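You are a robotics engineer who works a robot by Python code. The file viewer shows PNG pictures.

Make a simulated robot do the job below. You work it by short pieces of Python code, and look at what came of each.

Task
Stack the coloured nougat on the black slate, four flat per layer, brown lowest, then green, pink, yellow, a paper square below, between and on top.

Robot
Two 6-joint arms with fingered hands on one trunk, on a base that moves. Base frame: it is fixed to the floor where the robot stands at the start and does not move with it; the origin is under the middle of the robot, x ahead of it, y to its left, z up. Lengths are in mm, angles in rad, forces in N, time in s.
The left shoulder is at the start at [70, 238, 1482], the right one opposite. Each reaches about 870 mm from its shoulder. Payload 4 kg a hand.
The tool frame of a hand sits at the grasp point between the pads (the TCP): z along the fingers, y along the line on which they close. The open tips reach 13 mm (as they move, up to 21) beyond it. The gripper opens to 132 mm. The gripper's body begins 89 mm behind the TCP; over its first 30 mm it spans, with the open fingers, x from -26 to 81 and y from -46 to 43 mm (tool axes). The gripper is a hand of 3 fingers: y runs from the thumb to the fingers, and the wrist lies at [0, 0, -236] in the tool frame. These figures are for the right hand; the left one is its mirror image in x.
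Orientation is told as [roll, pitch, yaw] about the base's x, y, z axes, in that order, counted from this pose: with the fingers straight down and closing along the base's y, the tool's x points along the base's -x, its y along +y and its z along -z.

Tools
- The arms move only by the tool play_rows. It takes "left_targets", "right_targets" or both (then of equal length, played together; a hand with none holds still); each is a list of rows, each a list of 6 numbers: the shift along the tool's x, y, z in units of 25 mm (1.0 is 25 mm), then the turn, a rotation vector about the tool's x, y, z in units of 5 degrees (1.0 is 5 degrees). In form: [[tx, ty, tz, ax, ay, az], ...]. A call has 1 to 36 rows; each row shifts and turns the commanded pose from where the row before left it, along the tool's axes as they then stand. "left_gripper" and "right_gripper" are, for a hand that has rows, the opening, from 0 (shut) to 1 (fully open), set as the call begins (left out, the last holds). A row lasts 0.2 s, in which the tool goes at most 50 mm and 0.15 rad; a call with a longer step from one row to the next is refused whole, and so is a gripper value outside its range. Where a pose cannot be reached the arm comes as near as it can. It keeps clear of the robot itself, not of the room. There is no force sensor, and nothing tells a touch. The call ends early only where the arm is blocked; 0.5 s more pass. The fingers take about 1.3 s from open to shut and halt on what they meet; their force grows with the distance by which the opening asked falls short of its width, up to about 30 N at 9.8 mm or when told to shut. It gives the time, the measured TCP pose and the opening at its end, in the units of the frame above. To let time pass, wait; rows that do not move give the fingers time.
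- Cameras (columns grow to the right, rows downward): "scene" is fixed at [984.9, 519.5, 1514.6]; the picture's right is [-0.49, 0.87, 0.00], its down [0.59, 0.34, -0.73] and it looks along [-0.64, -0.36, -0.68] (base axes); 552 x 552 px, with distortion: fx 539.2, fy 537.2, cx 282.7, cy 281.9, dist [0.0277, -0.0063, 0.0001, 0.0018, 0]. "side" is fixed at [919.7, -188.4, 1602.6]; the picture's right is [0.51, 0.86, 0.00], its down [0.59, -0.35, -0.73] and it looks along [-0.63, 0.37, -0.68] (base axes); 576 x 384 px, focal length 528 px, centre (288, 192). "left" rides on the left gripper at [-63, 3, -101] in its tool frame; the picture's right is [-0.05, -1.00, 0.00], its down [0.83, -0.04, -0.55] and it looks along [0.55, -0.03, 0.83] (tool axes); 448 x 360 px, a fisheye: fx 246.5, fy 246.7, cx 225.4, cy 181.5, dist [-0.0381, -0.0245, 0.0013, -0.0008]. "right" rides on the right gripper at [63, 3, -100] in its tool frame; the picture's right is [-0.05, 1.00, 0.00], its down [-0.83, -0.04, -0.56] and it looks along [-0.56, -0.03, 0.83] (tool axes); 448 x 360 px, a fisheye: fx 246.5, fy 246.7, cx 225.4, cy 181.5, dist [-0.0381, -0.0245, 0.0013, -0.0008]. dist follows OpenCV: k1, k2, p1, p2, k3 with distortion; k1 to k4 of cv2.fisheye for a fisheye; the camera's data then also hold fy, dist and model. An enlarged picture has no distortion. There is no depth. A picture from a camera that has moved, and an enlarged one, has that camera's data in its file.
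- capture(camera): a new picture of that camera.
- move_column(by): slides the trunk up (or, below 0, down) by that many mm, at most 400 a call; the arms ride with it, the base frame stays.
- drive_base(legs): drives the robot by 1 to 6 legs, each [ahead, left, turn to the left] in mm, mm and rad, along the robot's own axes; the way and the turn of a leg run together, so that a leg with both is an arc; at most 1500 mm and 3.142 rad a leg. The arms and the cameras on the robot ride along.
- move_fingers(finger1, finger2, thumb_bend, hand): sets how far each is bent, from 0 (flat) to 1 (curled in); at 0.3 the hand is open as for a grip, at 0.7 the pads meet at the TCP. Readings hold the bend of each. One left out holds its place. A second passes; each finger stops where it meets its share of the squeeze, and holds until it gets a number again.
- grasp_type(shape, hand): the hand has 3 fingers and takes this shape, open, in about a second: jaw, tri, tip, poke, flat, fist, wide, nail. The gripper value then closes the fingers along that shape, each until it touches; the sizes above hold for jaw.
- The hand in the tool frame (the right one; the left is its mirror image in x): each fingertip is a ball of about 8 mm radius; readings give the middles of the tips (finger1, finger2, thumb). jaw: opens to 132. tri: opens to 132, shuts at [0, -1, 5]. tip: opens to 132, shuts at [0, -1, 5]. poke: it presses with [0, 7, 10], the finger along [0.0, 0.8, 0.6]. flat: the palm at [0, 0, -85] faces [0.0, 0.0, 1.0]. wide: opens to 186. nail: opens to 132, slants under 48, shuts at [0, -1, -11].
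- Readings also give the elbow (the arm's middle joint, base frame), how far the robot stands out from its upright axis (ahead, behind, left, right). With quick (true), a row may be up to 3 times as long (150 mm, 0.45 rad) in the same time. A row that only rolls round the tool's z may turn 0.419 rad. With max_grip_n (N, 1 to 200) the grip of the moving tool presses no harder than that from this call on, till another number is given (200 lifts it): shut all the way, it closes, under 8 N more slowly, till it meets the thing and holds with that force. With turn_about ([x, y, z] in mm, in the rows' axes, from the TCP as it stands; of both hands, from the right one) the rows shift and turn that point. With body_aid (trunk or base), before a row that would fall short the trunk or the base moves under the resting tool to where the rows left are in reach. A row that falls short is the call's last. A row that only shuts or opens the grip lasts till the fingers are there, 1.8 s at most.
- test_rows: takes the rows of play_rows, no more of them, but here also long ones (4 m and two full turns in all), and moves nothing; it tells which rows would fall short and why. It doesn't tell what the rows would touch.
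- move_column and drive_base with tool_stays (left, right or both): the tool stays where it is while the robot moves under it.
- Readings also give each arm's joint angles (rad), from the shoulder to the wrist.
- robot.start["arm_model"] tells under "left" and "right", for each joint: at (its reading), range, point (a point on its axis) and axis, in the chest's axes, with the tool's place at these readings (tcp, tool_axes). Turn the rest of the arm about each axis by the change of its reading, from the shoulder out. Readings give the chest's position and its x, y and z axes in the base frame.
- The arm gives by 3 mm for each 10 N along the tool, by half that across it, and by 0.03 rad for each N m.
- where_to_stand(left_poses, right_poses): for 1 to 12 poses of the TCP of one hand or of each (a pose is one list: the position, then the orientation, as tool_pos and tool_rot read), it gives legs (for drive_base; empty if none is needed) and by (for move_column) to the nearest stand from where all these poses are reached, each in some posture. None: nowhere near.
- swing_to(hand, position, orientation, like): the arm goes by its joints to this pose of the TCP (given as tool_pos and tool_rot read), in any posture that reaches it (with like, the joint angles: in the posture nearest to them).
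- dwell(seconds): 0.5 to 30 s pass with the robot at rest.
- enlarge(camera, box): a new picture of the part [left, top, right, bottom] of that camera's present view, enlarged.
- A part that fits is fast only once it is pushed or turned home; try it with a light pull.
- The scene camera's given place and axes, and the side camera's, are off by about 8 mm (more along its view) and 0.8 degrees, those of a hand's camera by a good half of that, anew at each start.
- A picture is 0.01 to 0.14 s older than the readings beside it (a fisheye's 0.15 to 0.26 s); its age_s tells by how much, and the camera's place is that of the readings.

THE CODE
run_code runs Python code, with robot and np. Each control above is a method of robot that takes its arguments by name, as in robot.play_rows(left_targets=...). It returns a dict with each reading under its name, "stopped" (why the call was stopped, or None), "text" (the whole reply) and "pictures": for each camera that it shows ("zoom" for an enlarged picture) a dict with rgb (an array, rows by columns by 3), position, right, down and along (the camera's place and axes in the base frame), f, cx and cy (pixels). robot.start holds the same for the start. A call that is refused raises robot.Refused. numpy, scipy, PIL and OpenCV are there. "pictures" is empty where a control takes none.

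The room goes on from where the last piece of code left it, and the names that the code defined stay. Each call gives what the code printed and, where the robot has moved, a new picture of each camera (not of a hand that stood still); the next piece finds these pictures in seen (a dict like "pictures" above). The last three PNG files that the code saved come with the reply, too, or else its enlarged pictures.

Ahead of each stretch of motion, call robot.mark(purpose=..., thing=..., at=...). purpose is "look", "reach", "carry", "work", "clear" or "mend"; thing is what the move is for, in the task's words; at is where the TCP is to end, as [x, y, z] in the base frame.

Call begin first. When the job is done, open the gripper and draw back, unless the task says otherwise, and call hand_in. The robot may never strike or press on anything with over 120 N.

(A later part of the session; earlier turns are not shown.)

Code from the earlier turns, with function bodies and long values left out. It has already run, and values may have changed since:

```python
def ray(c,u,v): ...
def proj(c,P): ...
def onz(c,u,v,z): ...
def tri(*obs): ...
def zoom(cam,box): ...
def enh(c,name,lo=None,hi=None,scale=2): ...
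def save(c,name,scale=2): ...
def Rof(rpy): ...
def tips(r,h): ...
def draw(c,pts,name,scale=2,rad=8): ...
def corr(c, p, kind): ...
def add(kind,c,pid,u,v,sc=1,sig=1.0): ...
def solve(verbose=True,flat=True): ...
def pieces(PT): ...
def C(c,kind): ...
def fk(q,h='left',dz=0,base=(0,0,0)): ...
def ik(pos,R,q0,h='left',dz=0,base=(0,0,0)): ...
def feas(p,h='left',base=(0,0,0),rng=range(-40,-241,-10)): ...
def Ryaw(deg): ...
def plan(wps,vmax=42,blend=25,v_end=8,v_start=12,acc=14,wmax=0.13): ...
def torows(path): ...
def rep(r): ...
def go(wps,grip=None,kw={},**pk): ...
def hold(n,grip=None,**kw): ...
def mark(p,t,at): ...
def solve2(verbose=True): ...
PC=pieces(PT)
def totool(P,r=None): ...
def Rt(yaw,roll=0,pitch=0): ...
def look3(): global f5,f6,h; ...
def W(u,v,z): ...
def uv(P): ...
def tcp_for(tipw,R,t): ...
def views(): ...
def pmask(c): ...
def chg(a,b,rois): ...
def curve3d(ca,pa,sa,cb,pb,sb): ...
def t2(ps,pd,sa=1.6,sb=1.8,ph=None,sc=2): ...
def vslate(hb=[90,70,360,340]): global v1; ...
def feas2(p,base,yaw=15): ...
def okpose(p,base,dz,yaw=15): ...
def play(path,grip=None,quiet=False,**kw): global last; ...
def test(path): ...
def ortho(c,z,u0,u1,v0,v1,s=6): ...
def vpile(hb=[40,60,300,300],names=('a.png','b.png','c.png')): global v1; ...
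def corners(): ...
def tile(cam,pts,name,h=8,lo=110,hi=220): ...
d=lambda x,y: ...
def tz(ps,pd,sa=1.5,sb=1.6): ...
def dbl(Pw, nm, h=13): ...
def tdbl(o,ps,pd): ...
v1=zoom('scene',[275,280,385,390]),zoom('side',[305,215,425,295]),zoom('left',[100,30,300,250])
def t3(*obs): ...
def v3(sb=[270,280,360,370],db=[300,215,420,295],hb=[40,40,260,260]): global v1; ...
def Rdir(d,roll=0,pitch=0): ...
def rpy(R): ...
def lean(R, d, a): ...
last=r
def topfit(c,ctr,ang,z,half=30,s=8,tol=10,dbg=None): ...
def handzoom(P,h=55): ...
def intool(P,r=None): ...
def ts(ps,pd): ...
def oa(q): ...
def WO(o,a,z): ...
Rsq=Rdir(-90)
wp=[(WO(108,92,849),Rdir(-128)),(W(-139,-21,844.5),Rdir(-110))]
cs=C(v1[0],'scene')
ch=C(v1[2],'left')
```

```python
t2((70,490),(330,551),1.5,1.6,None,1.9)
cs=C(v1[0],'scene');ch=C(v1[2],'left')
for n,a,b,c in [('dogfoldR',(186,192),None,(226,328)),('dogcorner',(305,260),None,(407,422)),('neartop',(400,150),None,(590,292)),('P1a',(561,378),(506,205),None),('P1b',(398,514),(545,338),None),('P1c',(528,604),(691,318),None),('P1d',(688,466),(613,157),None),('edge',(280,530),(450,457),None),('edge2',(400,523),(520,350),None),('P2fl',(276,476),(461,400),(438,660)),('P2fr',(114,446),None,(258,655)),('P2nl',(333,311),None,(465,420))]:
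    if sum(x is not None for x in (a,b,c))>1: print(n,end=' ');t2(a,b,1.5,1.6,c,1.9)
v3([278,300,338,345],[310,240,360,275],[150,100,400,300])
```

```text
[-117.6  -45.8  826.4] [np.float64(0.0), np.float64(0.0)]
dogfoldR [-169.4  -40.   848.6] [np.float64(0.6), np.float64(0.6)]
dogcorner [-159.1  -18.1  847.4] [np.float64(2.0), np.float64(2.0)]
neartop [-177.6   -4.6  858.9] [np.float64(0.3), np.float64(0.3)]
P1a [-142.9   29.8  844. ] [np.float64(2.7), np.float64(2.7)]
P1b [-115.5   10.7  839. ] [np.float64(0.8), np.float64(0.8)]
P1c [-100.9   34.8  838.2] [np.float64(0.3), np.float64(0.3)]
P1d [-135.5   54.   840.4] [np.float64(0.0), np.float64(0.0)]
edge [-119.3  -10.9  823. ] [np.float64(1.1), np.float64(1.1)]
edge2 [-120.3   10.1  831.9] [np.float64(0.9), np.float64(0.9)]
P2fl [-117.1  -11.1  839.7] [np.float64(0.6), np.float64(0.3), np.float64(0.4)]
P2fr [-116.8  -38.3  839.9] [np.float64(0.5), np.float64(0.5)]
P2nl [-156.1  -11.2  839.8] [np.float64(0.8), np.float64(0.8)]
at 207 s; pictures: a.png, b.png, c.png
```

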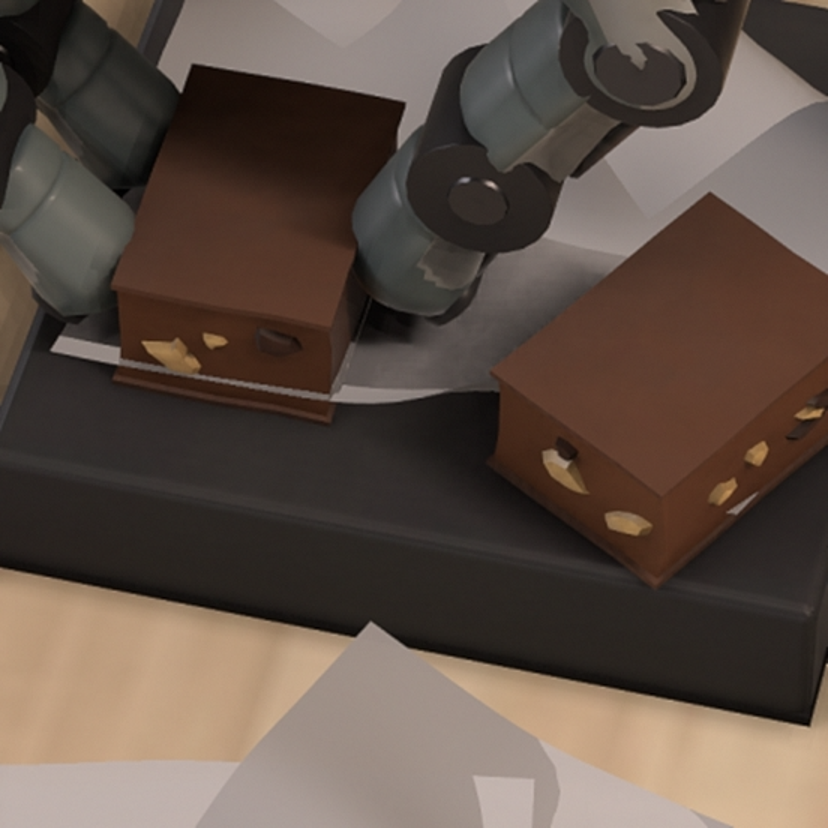

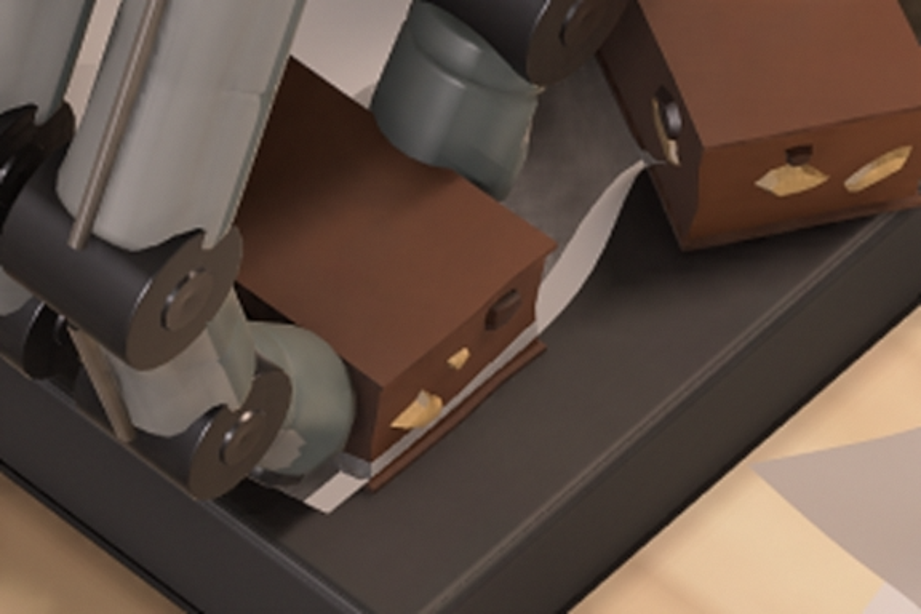

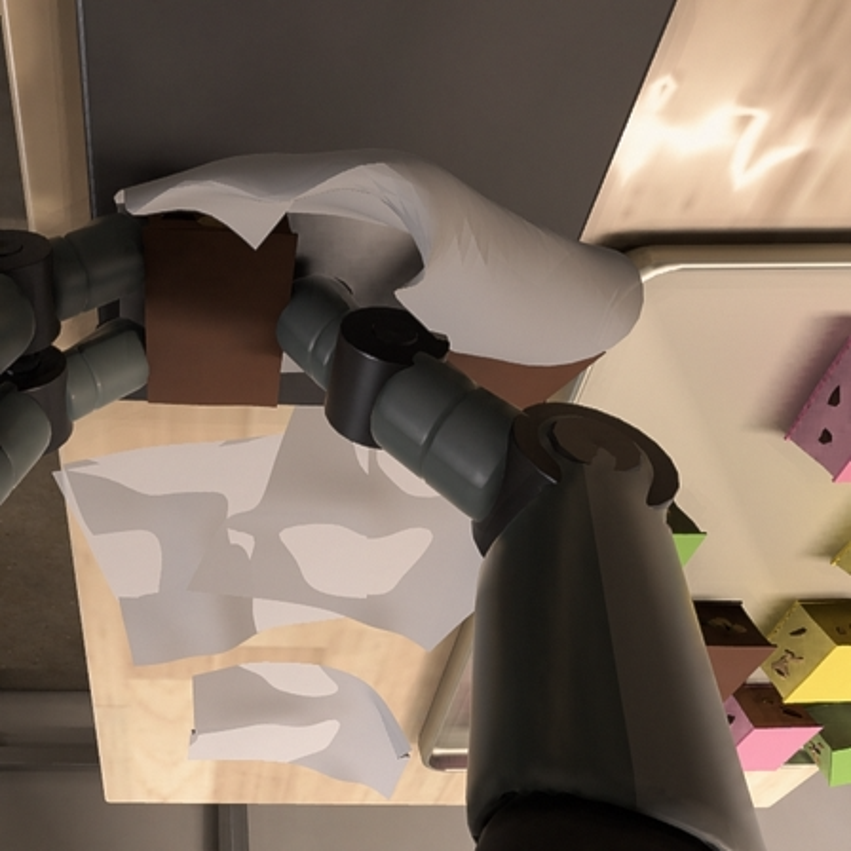

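```python
mark('work','paper square',W(-180,-24,845))
go([(W(-137,-24,845),Rsq),(W(-160,-24,845),Rsq)],vmax=7,v_start=4,v_end=4,blend=2)
robot.dwell(seconds=0.5)
v3([275,265,355,345],[295,210,375,270],[140,50,380,290]);print(uv(last['left_tool_pos']))
```

```text
t 208.2 stop None pos [387.1, 196.8, 844.5] err [-0.7  0.6 -0.5] roterr [-0.001, -0.0, -0.006] w 24.0 tips [[-11.9, 19.5, 5.3], [12.0, 20.1, 4.8], [0.7, -19.7, 4.0]] bend [0.63, 0.63, 0.63] chest 1353.9
[-160.5  -23.2  844.5]
at 209 s; pictures: scene, left, side, a.png, b.png, c.png
```

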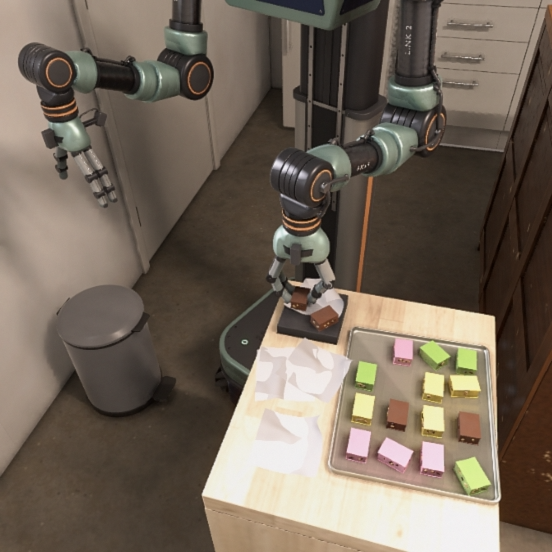

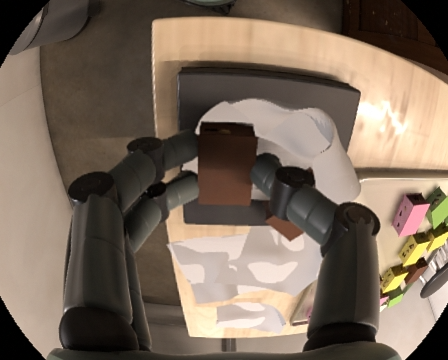

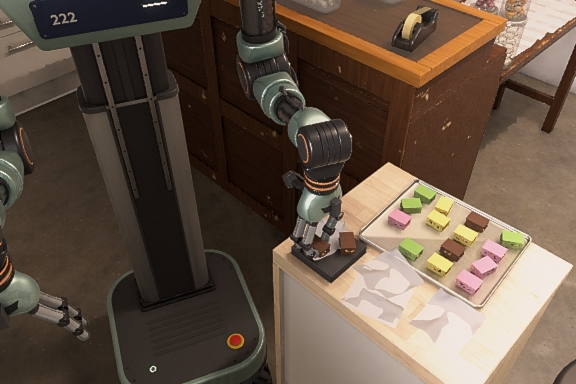

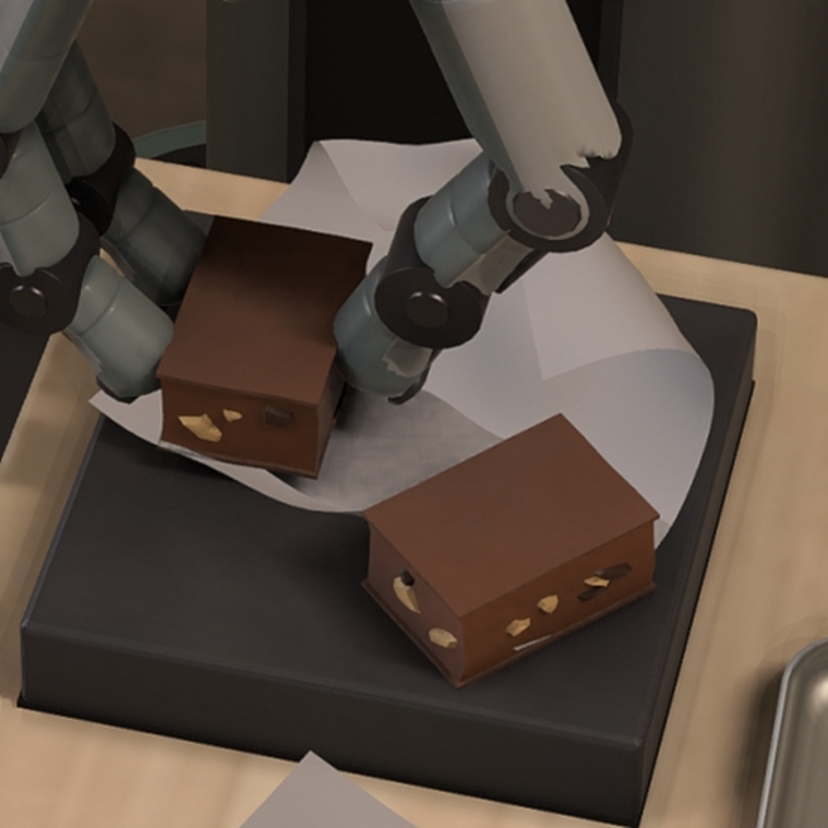

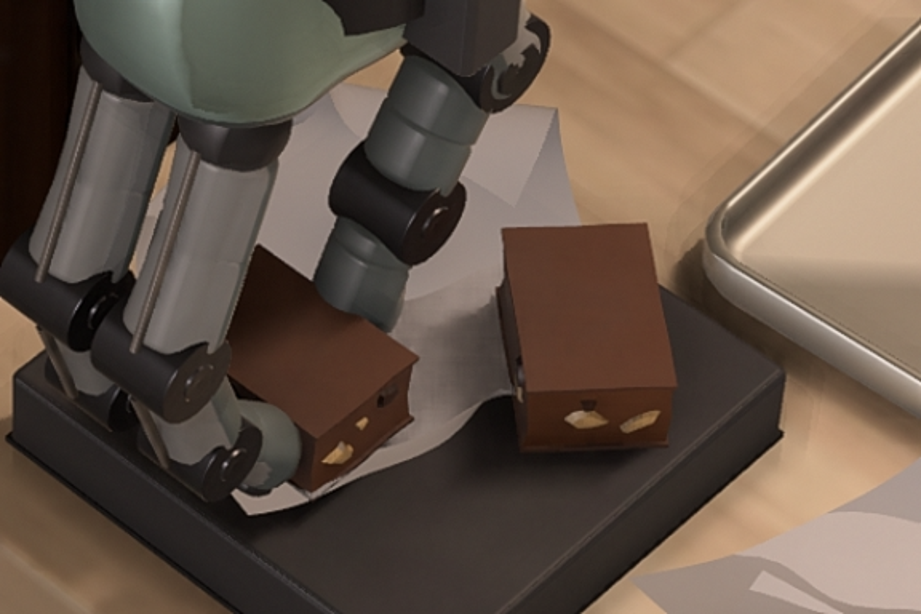

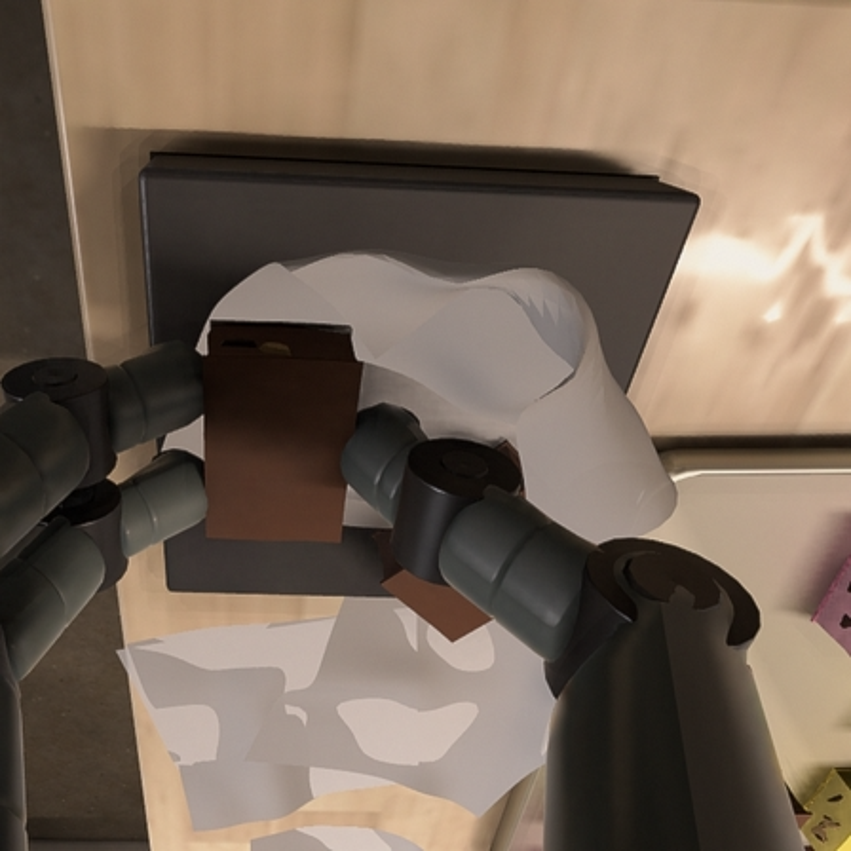

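```python
for n,a,b,c in [('FR',(89,402),(248,515),None),('edge1',(300,507),(400,465),None),('edge2',(362,514),(505,396),None),('dogfoldR',(318,141),None,(278,262)),('dogcorner',None,None,(375,360)),('roofcorner',(543,380),(527,205),None),('hook',(700,355),(557,108),None),('P1a',(561,414),(502,229),None),('P1b',(363,512),(524,390),None),('P1c',(462,616),(677,387),(455,641)),('P1d',(659,517),(648,224),None),('tab',(516,650),None,None)]:
    if sum(x is not None for x in (a,b,c))>1: print(n,end=' ');t2(a,b,1.5,1.6,c,1.9)
cs=C(v1[0],'scene');print(uv(onz(cs,516/1.5,650/1.5,824)),uv(onz(cs,660/1.5,548/1.5,824)))
v3([278,272,348,342],[300,215,370,262],[180,100,340,220])
```

```text
FR [-146.3  -50.3  830.3] [np.float64(0.1), np.float64(0.1)]
edge1 [-141.9  -12.9  817.7] [np.float64(0.9), np.float64(0.9)]
edge2 [-129.2    1.3  834.2] [np.float64(0.4), np.float64(0.4)]
dogfoldR [-197.7  -24.6  850.5] [np.float64(1.3), np.float64(1.3)]
roofcorner [-147.6   26.7  853.4] [np.float64(0.2), np.float64(0.2)]
hook [-160.2   50.3  852.7] [np.float64(0.3), np.float64(0.3)]
P1a [-154.4   28.9  839.5] [np.float64(0.0), np.float64(0.0)]
P1b [-125.8    2.1  838.3] [np.float64(0.2), np.float64(0.2)]
P1c [-106.2   22.3  838.8] [np.float64(0.6), np.float64(0.1), np.float64(0.6)]
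P1d [-135.4   49.3  839.5] [np.float64(0.1), np.float64(0.1)]
[-114.8   30.4  824. ] [-143.1   48.7  824. ]
at 209 s; pictures: a.png, b.png, c.png
```

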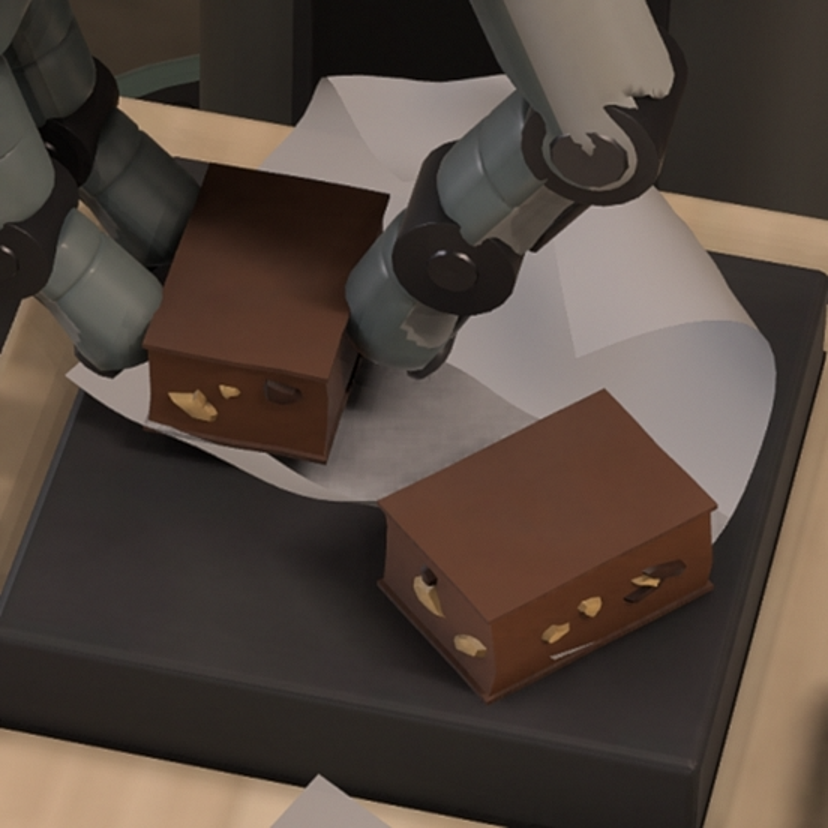

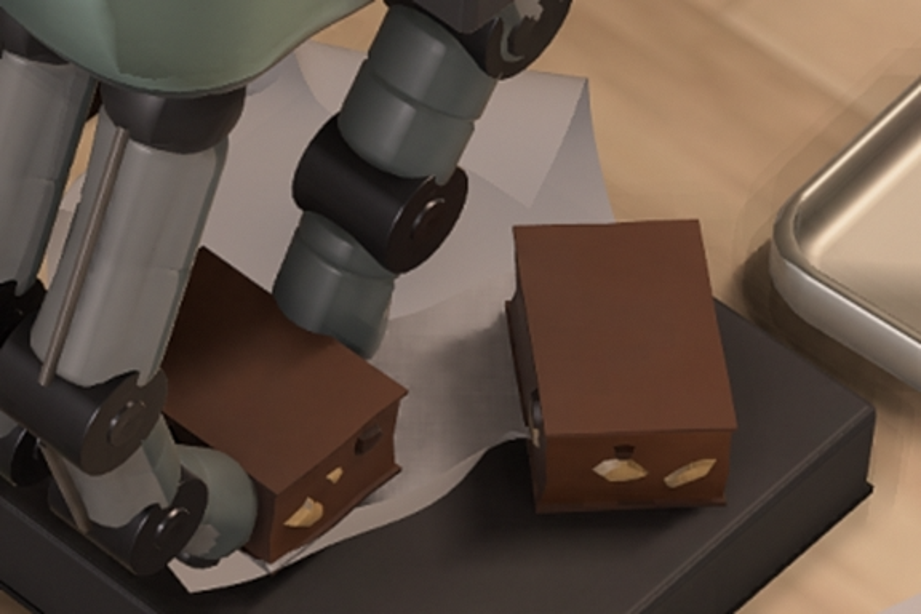

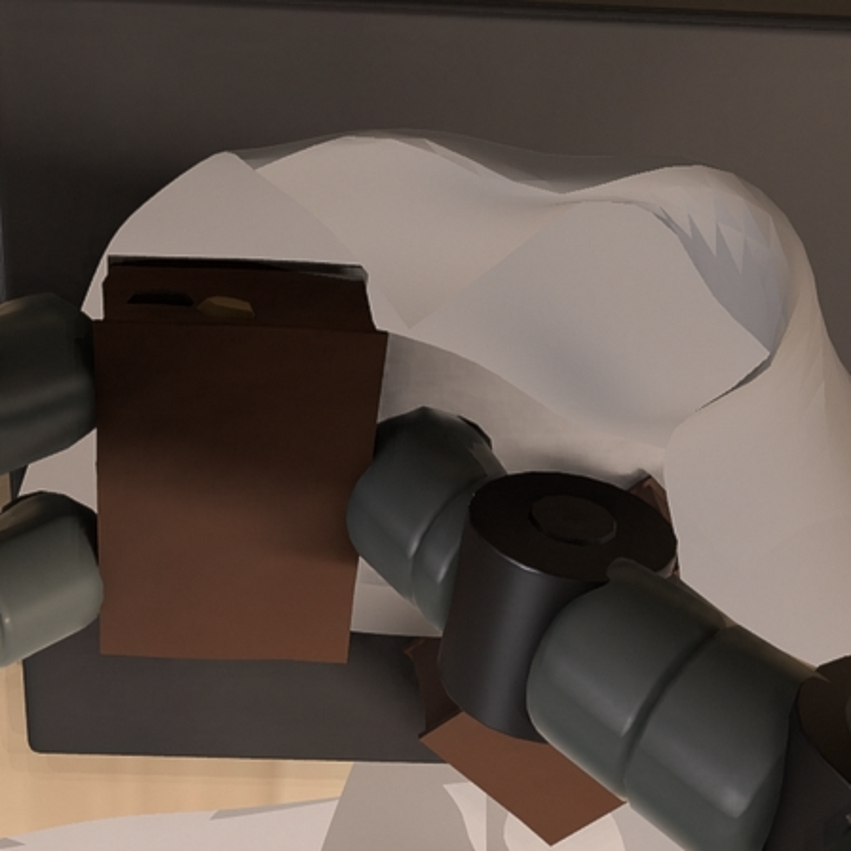

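```python
mark('mend','paper square',W(-132,-22.5,834.6))
Rs1=Rdir(-107,-1)
go([(W(-161,-19.5,840.2),Rs1)],vmax=5,v_start=4,v_end=3,wmax=0.1)
hold(1,grip=30,quiet=True)
go([(W(-161,-19.5,834.6),Rs1)],vmax=4,v_start=3,v_end=3)
robot.dwell(seconds=0.5)
v3([275,265,355,345],[295,210,375,270],[140,50,380,290]);print(uv(last['left_tool_pos']),[uv(t) for t in tips(last,'left')])
```

```text
t 210.5 stop None pos [385.0, 202.0, 839.6] err [-0.7  1.7 -0.6] roterr [0.004, -0.002, -0.002] w 24.0 tips [[-11.9, 19.5, 5.3], [12.0, 20.1, 4.8], [0.7, -19.7, 4.0]] bend [0.63, 0.63, 0.63] chest 1353.9
t 212.3 stop None pos [385.4, 199.7, 834.3] err [-0.3 -0.6 -0.3] roterr [0.004, -0.002, -0.001] w 29.3 tips [[-11.9, 22.1, 5.5], [11.8, 23.1, 4.7], [-0.9, -24.7, 3.7]] bend [0.61, 0.61, 0.61] chest 1354.0
[-161.5  -20.   834.3] [array([-179.3,  -37.7,  829.1]), array([-157. ,  -45.6,  829.9]), array([-155.1,    3.9,  830.3])]
at 213 s; pictures: scene, left, side, a.png, b.png, c.png
```

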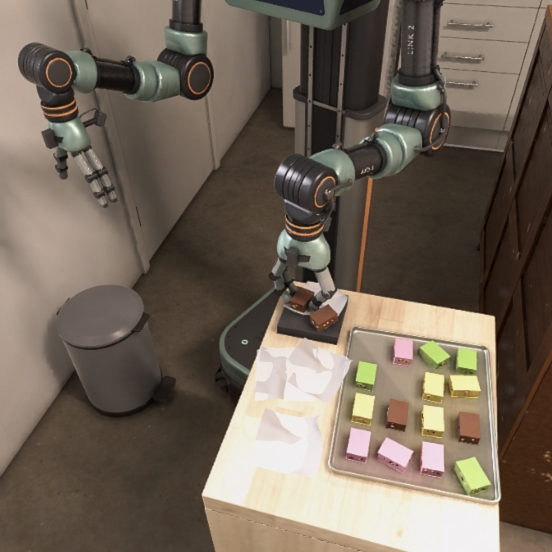

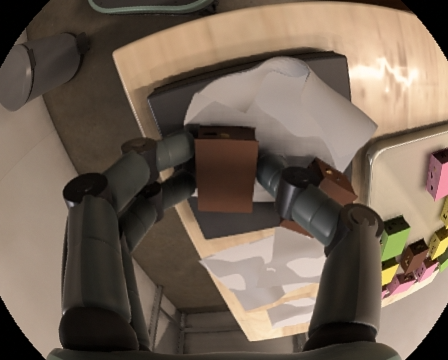

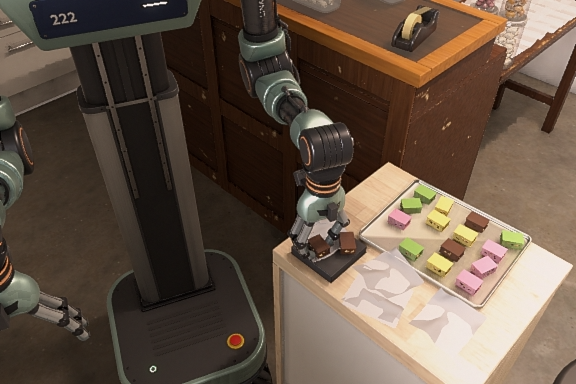

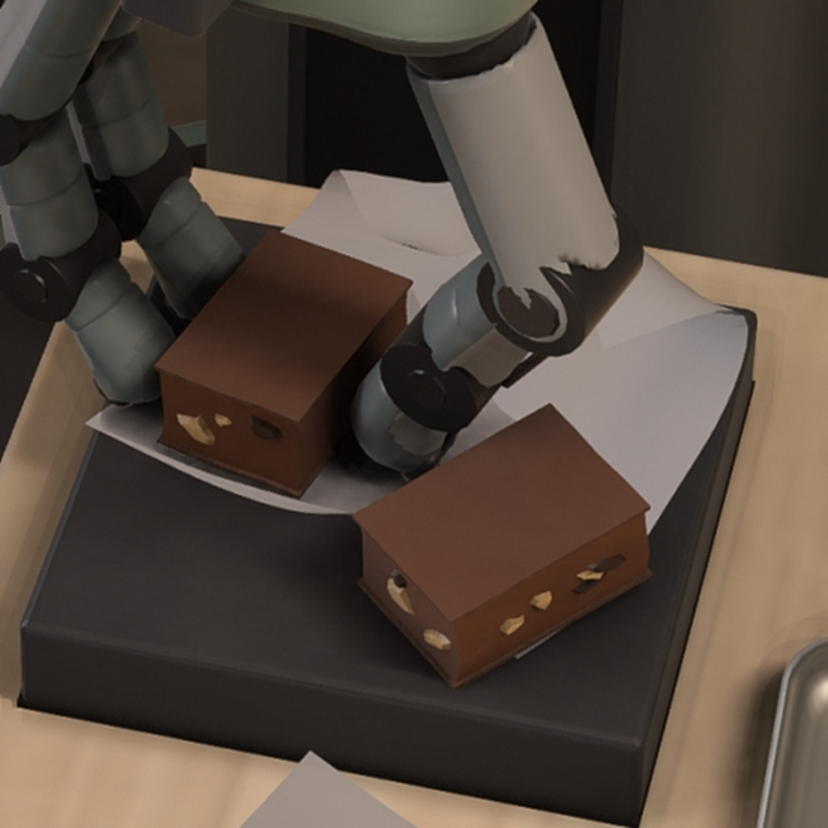

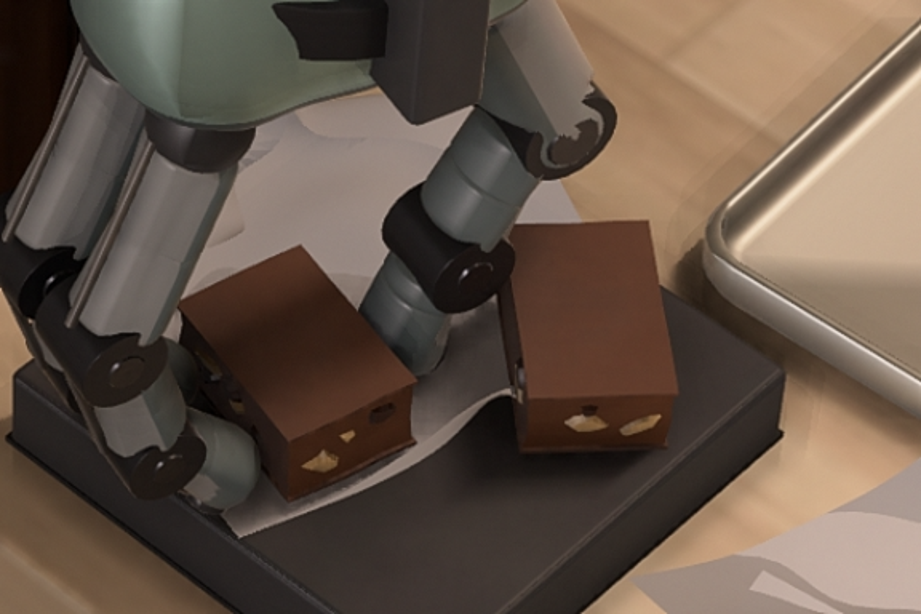

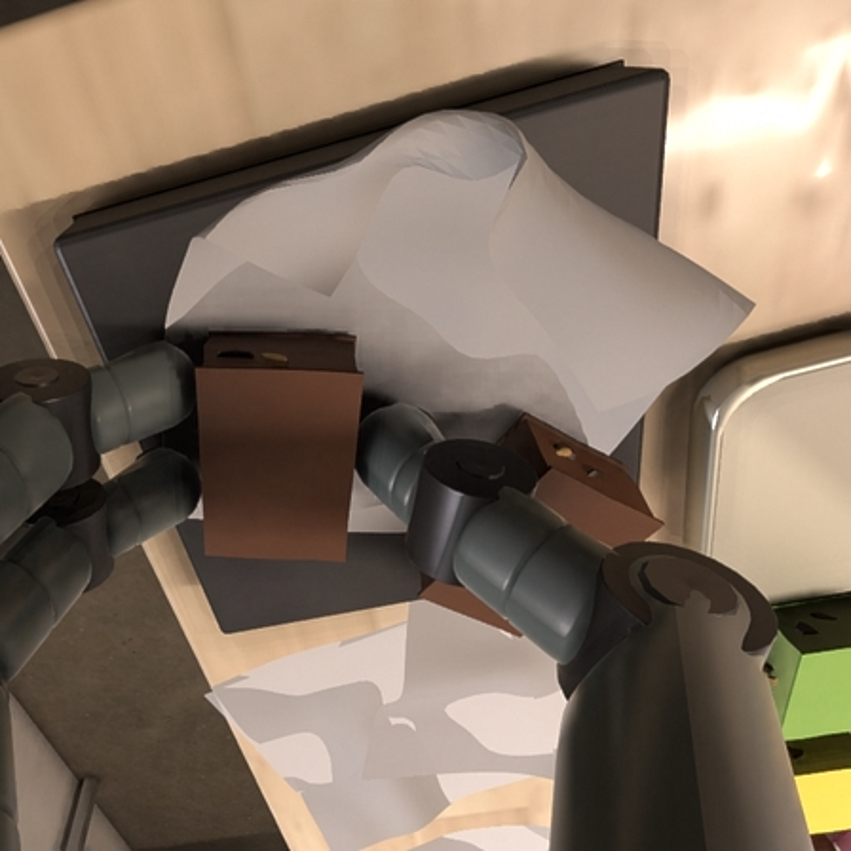

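```python
for n,a,b,c in [('FR',(86,424),(237,537),None),('dogfoldR',(338,170),None,(195,236)),('dogcorner',(425,248),None,(333,296)),('roofcorner',None,None,None),('hook',(745,313),None,(755,305)),('P2fl',(300,422),(417,382),(345,561)),('P2fr',(156,370),(288,441),(205,555)),('P2nl',(412,282),(300,246),(362,374)),('P2nr',(272,231),(179,305),(196,367)),('P1a',(551,404),None,None),('P1c',(456,622),(678,394),None),('P1d',(650,509),(650,220),(663,523))]:
    if sum(x is not None for x in (a,b,c))>1: print(n,end=' ');t2(a,b,1.5,1.6,c,1.9)
cs=C(v1[0],'scene')
for p in [(86,424),(200,478),(290,510),(350,514),(517,659),(650,532)]: print(p,uv(onz(cs,p[0]/1.5,p[1]/1.5,823)))
```

```text
FR [-147.8  -51.3  823.4] [np.float64(0.2), np.float64(0.2)]
dogfoldR [-203.5  -21.2  839.2] [np.float64(0.3), np.float64(0.3)]
dogcorner [-189.5   -3.   837.7] [np.float64(0.8), np.float64(0.8)]
hook [-176.9   54.4  847.4] [np.float64(0.8), np.float64(0.8)]
P2fl [-139.4  -12.1  841.9] [np.float64(0.1), np.float64(0.4), np.float64(0.4)]
P2fr [-146.8  -38.6  840.7] [np.float64(0.3), np.float64(0.7), np.float64(0.6)]
P2nl [-177.3   -2.   841.2] [np.float64(0.2), np.float64(0.5), np.float64(0.4)]
P2nr [-184.4  -28.   840. ] [np.float64(0.2), np.float64(0.4), np.float64(0.5)]
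P1c [-105.6   22.   837.9] [np.float64(0.2), np.float64(0.2)]
P1d [-134.1   47.6  842.4] [np.float64(0.2), np.float64(0.5), np.float64(0.6)]
(86, 424) [-148.   -51.4  823. ]
(200, 478) [-140.5  -29.4  823. ]
(290, 510) [-137.1  -13.   823. ]
(350, 514) [-138.7   -3.   823. ]
(517, 659) [-113.8   30.8  823. ]
(650, 532) [-147.2   46.3  823. ]
at 213 s; pictures: none, as the robot has not moved
```

```python
Rs2=Rdir(-90,-1)
go([(W(-161,-19.5,833.8),Rs1),(W(-146.5,-21.8,833.8),Rdir(-98.5,-1)),(W(-130.5,-21.4,833.8),Rs2)],vmax=6,v_start=2,v_end=3,blend=[0.3,8],wmax=0.07)
robot.dwell(seconds=0.5)
v3([275,270,355,350],[300,215,380,275],[140,50,380,290]);print(uv(last['left_tool_pos']),[uv(t) for t in tips(last,'left')])
```

```text
t 214.4 stop None pos [412.8, 203.9, 834.4] err [-2.9 -2.3  0.6] roterr [0.003, 0.004, -0.005] w 30.0 tips [[-11.9, 22.1, 5.5], [11.8, 23.1, 4.7], [-0.9, -24.7, 3.7]] bend [0.61, 0.61, 0.61] chest 1355.5
[-133.9  -22.9  834.4] [array([-145.9,  -45. ,  829.2]), array([-122.2,  -46.1,  830. ]), array([-134.7,    1.8,  830.4])]
at 215 s; pictures: scene, left, side, a.png, b.png, c.png
```

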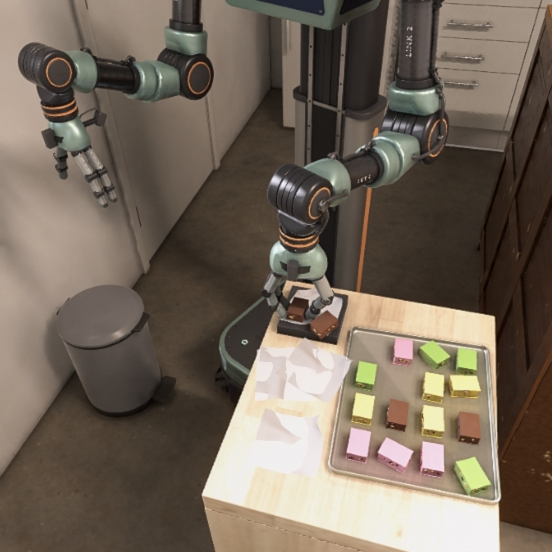

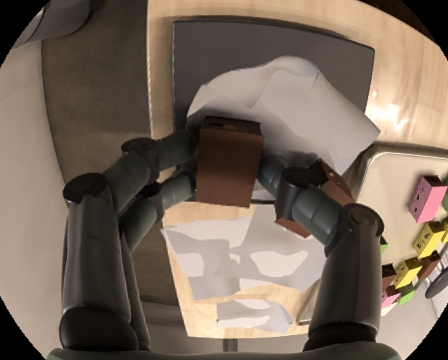

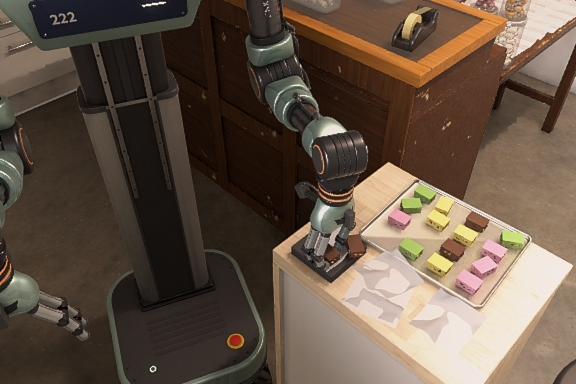

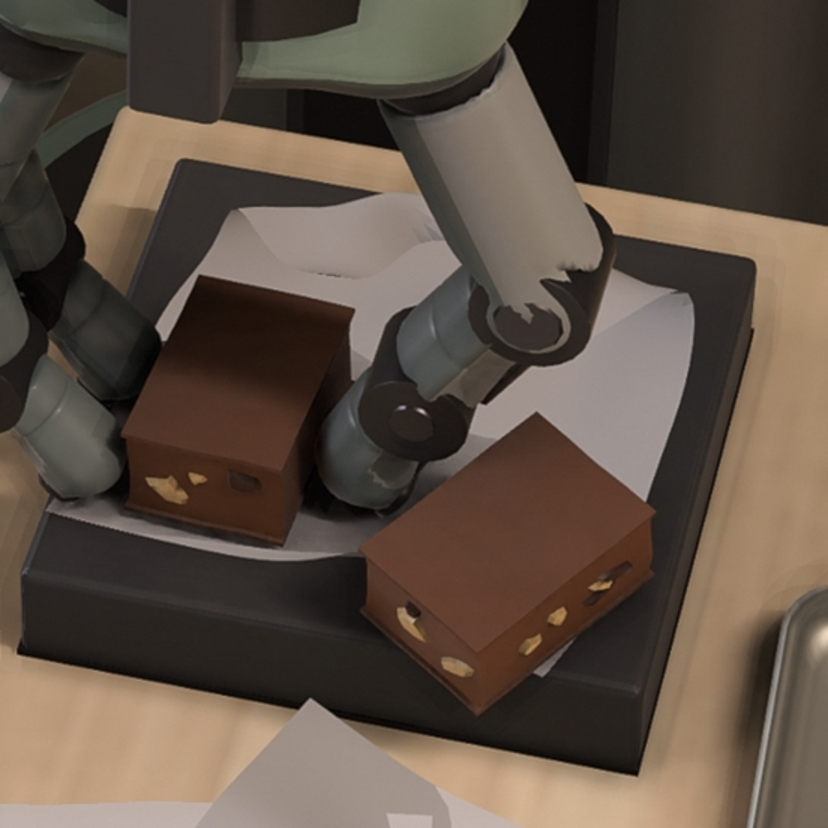

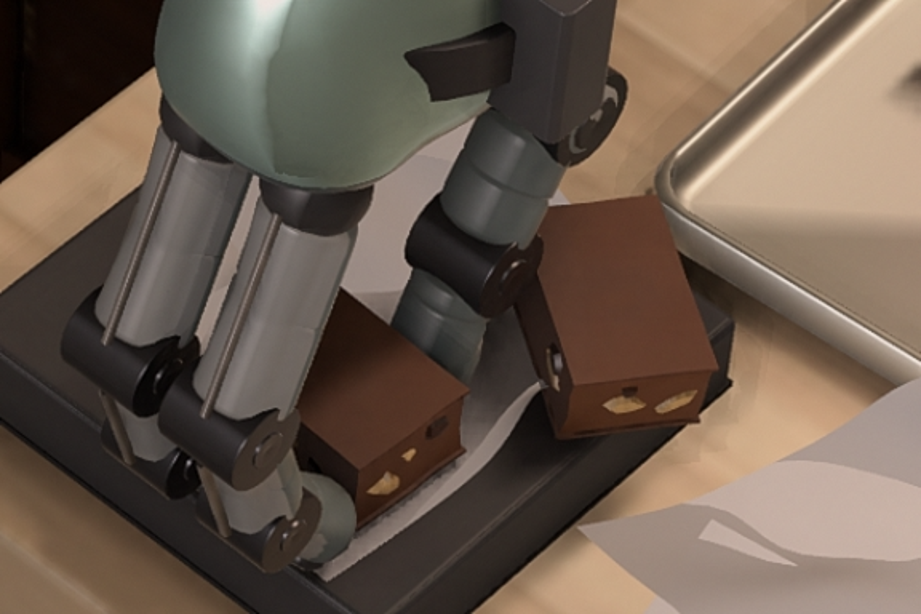

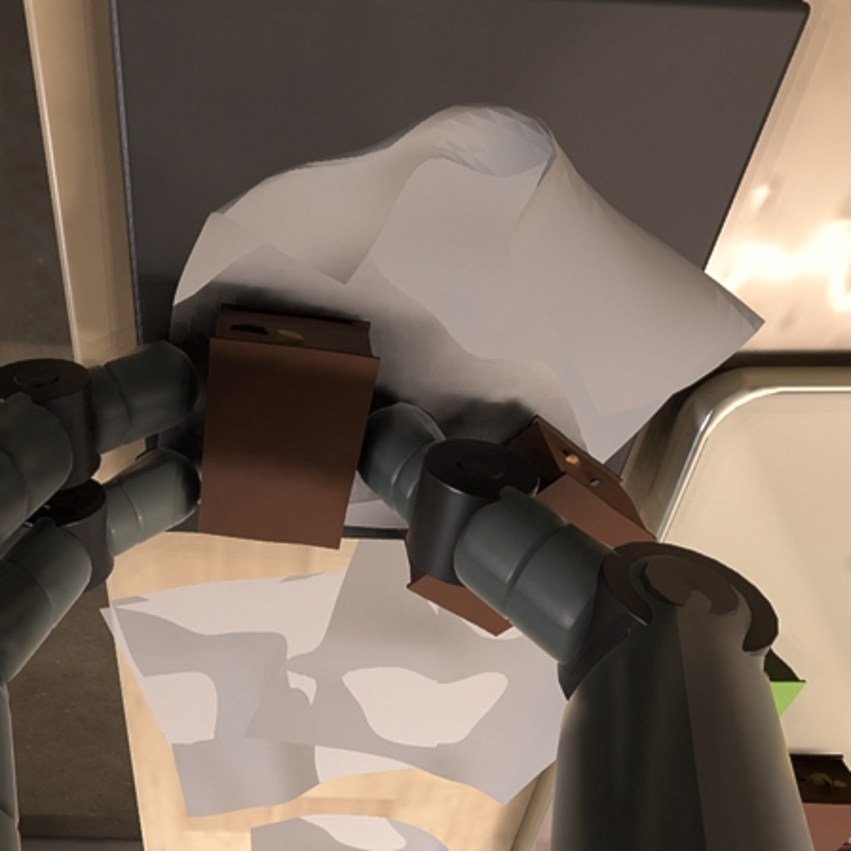

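```python
for n,a,b,c in [('FR',(46,511),(327,581),None),('dogfoldR',(238,209),None,(216,212)),('dogcorner',(355,276),None,(346,284)),('hook',(688,292),None,(765,322)),('P2fl',(279,472),(469,391),(339,549)),('P2fr',(121,435),(358,471),(199,531)),('P2nl',(354,310),None,(380,358)),('P2nr',(199,275),None,(210,337)),('P1a',(537,412),None,None),('P1b',(360,549),(568,384),(407,587)),('P1c',(479,650),(717,370),(497,635)),('P1d',(655,512),(657,195),None)]:
    if sum(x is not None for x in (a,b,c))>1: print(n,end=' ');t2(a,b,1.5,1.6,c,1.9)
cs=C(v1[0],'scene')
for p in [(46,511),(170,545),(280,561),(355,552),(542,677),(649,500)]: print(p,uv(onz(cs,p[0]/1.5,p[1]/1.5,823)))
print(uv(onz(cs,537/1.5,412/1.5,843)))
```

```text
FR [-115.   -49.3  823.2] [np.float64(0.1), np.float64(0.1)]
dogfoldR [-176.6  -33.3  839.5] [np.float64(1.2), np.float64(1.2)]
dogcorner [-167.   -12.   837.4] [np.float64(2.7), np.float64(2.7)]
hook [-166.9   46.5  847.2] [np.float64(1.3), np.float64(1.3)]
P2fl [-116.5  -10.4  841.5] [np.float64(0.5), np.float64(0.3), np.float64(0.7)]
P2fr [-119.1  -37.7  840.6] [np.float64(0.5), np.float64(0.1), np.float64(0.5)]
P2nl [-156.    -7.6  841. ] [np.float64(0.8), np.float64(0.8)]
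P2nr [-158.2  -34.9  840.7] [np.float64(0.7), np.float64(0.7)]
P1b [-105.6    5.3  839.2] [np.float64(1.0), np.float64(0.5), np.float64(1.1)]
P1c [-89.9  28.4 837.3] [np.float64(1.0), np.float64(0.3), np.float64(1.2)]
P1d [-122.5   51.   842. ] [np.float64(0.0), np.float64(0.0)]
(46, 511) [-115.1  -49.3  823. ]
(170, 545) [-112.9  -27.4  823. ]
(280, 561) [-113.9   -9.   823. ]
(355, 552) [-119.     2.5  823. ]
(542, 677) [-100.   38.  823.]
(649, 500) [-142.7   47.1  823. ]
[-138.8   28.1  843. ]
at 215 s; pictures: none, as the robot has not moved
```

```python
CORR=np.array([1.0,-0.5])
def ppos(n,z):
    q=uv(PC[n]['c']);return W(q[0]+CORR[0],q[1]+CORR[1],z)
def pick(n,R,via,grip=32,zt=825.3,zh=872,bl=None,**pk):
    wp=via+[(ppos(n,zh),R),(ppos(n,zt),R)]
    bl=(bl or [18]*len(via))+[20]
    go(wp,grip=grip,blend=bl,v_end=5,v_start=7,wmax=0.145,**pk)
    hold(2,grip=23,max_grip_n=8,quiet=True);print('w',last['left_opening'] if 'left_opening' in last else [k for k in last if 'open' in k or 'grip' in k],uv(last['left_tool_pos']))
mark('clear','brown nougat',W(-133,-22.5,880))
Rk=Rt(PC['r2c1']['ang']-180)
mark('reach','brown nougat',ppos('r2c1',825.3))
pick('r2c1',Rk,[(W(-132.5,-22,846),Rs2),(W(-130,-20,888),Rs2)],grip=33,bl=[5,22])
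v3([280,270,360,350],[300,215,380,275],[140,70,310,240])
```

```text
t 218.3 stop None pos [512.7, 424.2, 826.0] err [ 0.2 -1.9  0.7] roterr [-0.001, 0.002, -0.004] w 33.3 tips [[-12.4, 25.5, 5.1], [12.6, 25.0, 4.6], [-1.1, -26.3, 3.6]] bend [0.6, 0.6, 0.6] chest 1355.3
w ['left_gripper_width', 'right_gripper_width'] [ 18.8 165.8 825.1]
at 219 s; pictures: scene, left, side, a.png, b.png, c.png
```

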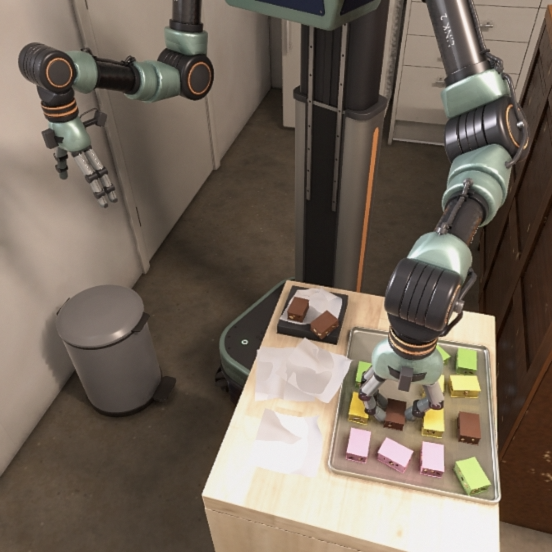

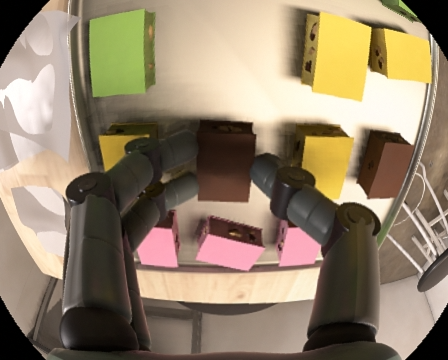

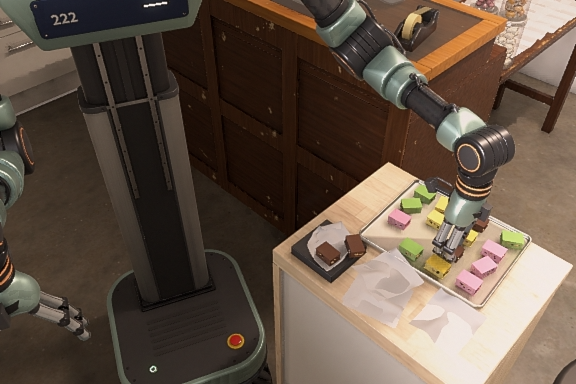

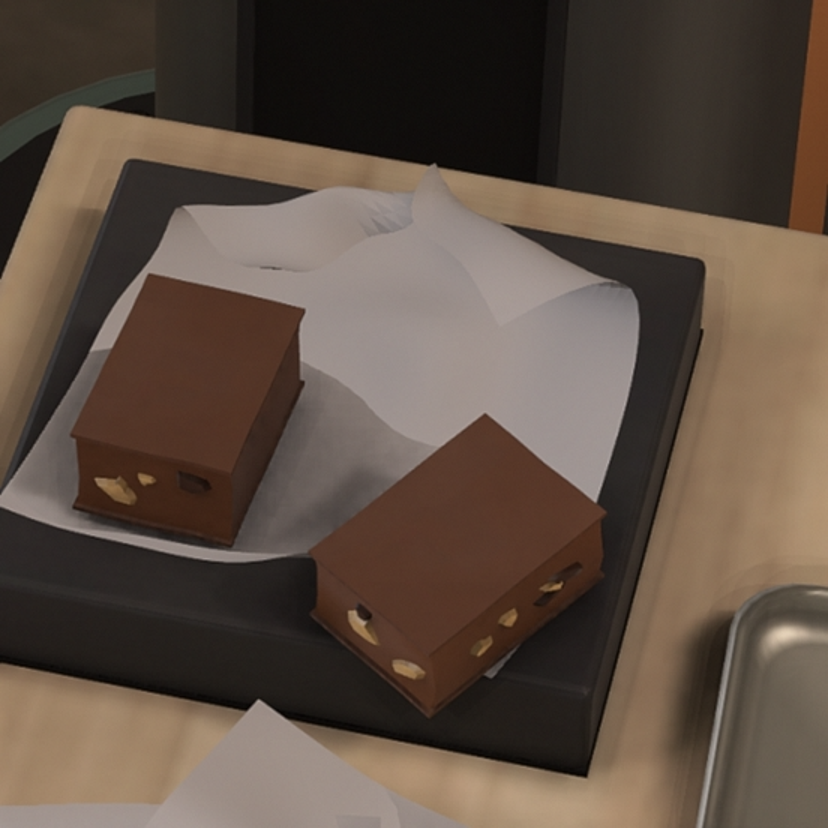

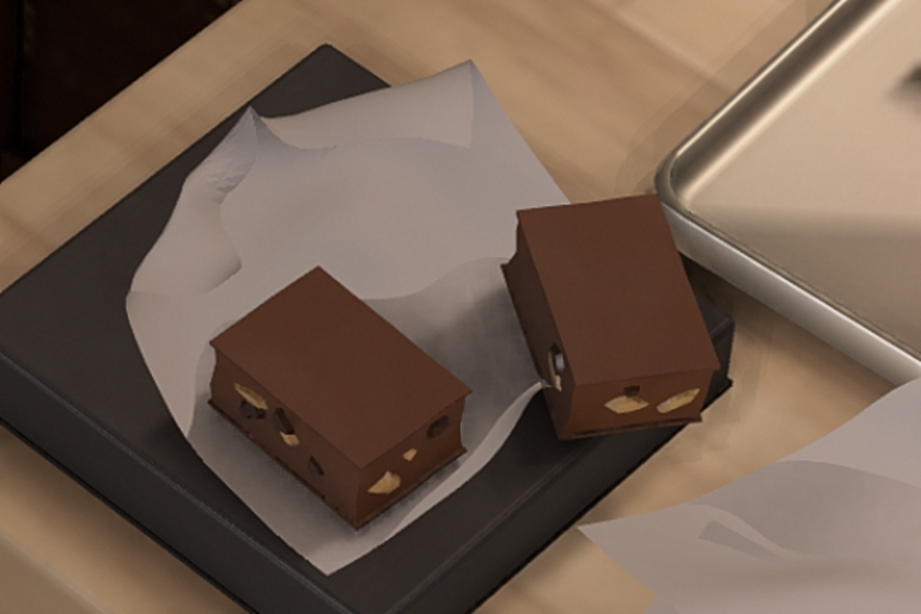

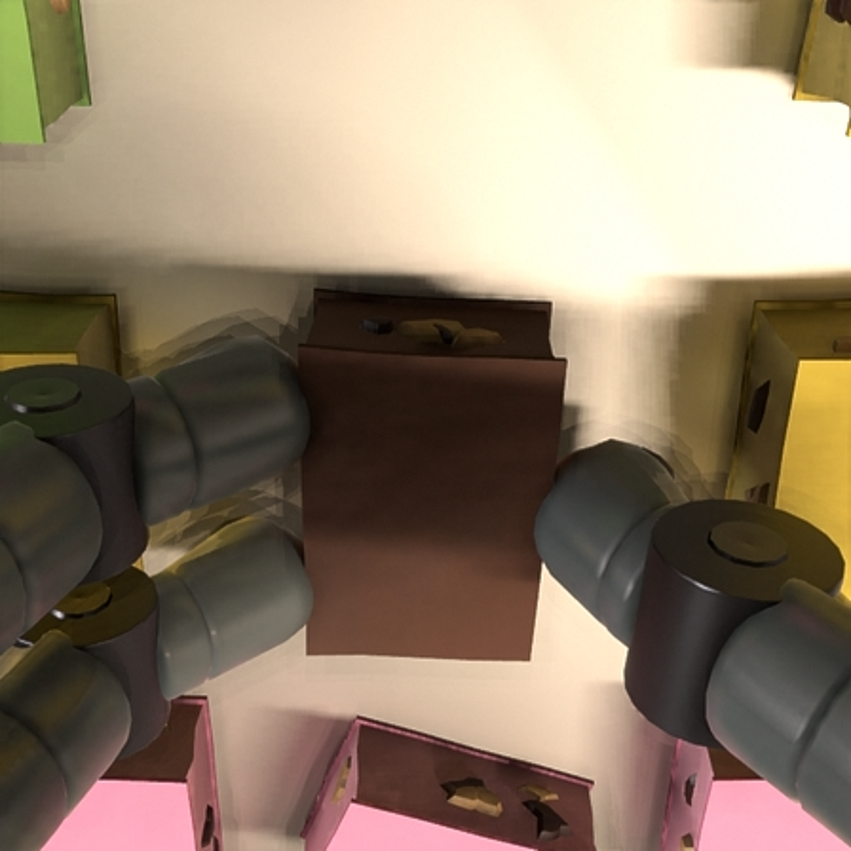

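```python
print(last['left_gripper_width'])
for n,a,b in [('dogfoldR',(183,207),(128,296)),('dogtip',(275,267),(241,267)),('peak',(434,165),(251,107)),('fan',(385,220),(222,185)),('roofcorner',(500,324),(473,148)),('hook',(625,287),(472,61)),('P2fl',(232,475),(471,391)),('P2fr',(70,436),(359,470)),('P2nl',(305,310),(319,266)),('P2nr',(149,274),(209,343)),('P1a',(485,413),(516,210)),('P1b',(308,553),(568,384)),('P1c',(428,654),(718,369)),('P1d',(606,513),(659,194)),('rightedge',(92,350),(190,440)),('foldmid',(330,188),(185,185))]:
    print(n,end=' ');t2(a,b,1.5,1.6)
v3([290,280,350,325],[302,215,352,255],[140,70,310,240])
enh(v1[0],'a.png',90,190,1.5);enh(v1[1],'b.png',90,190,1.6)
```

```text
25.8
dogfoldR [-179.6  -33.5  836.6] [np.float64(0.3), np.float64(0.3)]
dogtip [-168.5  -14.4  837.7] [np.float64(0.0), np.float64(0.0)]
peak [-187.5    8.6  849.6] [np.float64(0.0), np.float64(0.0)]
fan [-186.8    0.5  834.9] [np.float64(0.3), np.float64(0.3)]
roofcorner [-149.2   27.8  853. ] [np.float64(0.3), np.float64(0.3)]
hook [-164.6   45.8  851.4] [np.float64(0.1), np.float64(0.1)]
P2fl [-116.9   -9.2  840.7] [np.float64(0.0), np.float64(0.0)]
P2fr [-119.3  -37.1  840.2] [np.float64(0.1), np.float64(0.1)]
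P2nl [-156.4   -6.4  841.1] [np.float64(0.0), np.float64(0.0)]
P2nr [-158.7  -34.   840.4] [np.float64(0.1), np.float64(0.1)]
P1a [-138.    28.2  843.7] [np.float64(0.0), np.float64(0.0)]
P1b [-106.4    6.3  837.8] [np.float64(0.4), np.float64(0.4)]
P1c [-90.   29.4 837. ] [np.float64(0.1), np.float64(0.1)]
P1d [-122.4   51.4  842.2] [np.float64(0.0), np.float64(0.0)]
rightedge [-154.5  -43.   824.1] [np.float64(0.1), np.float64(0.1)]
foldmid [-187.5   -9.1  840.6] [np.float64(0.6), np.float64(0.6)]
at 219 s; pictures: c.png, a.png, b.png
```

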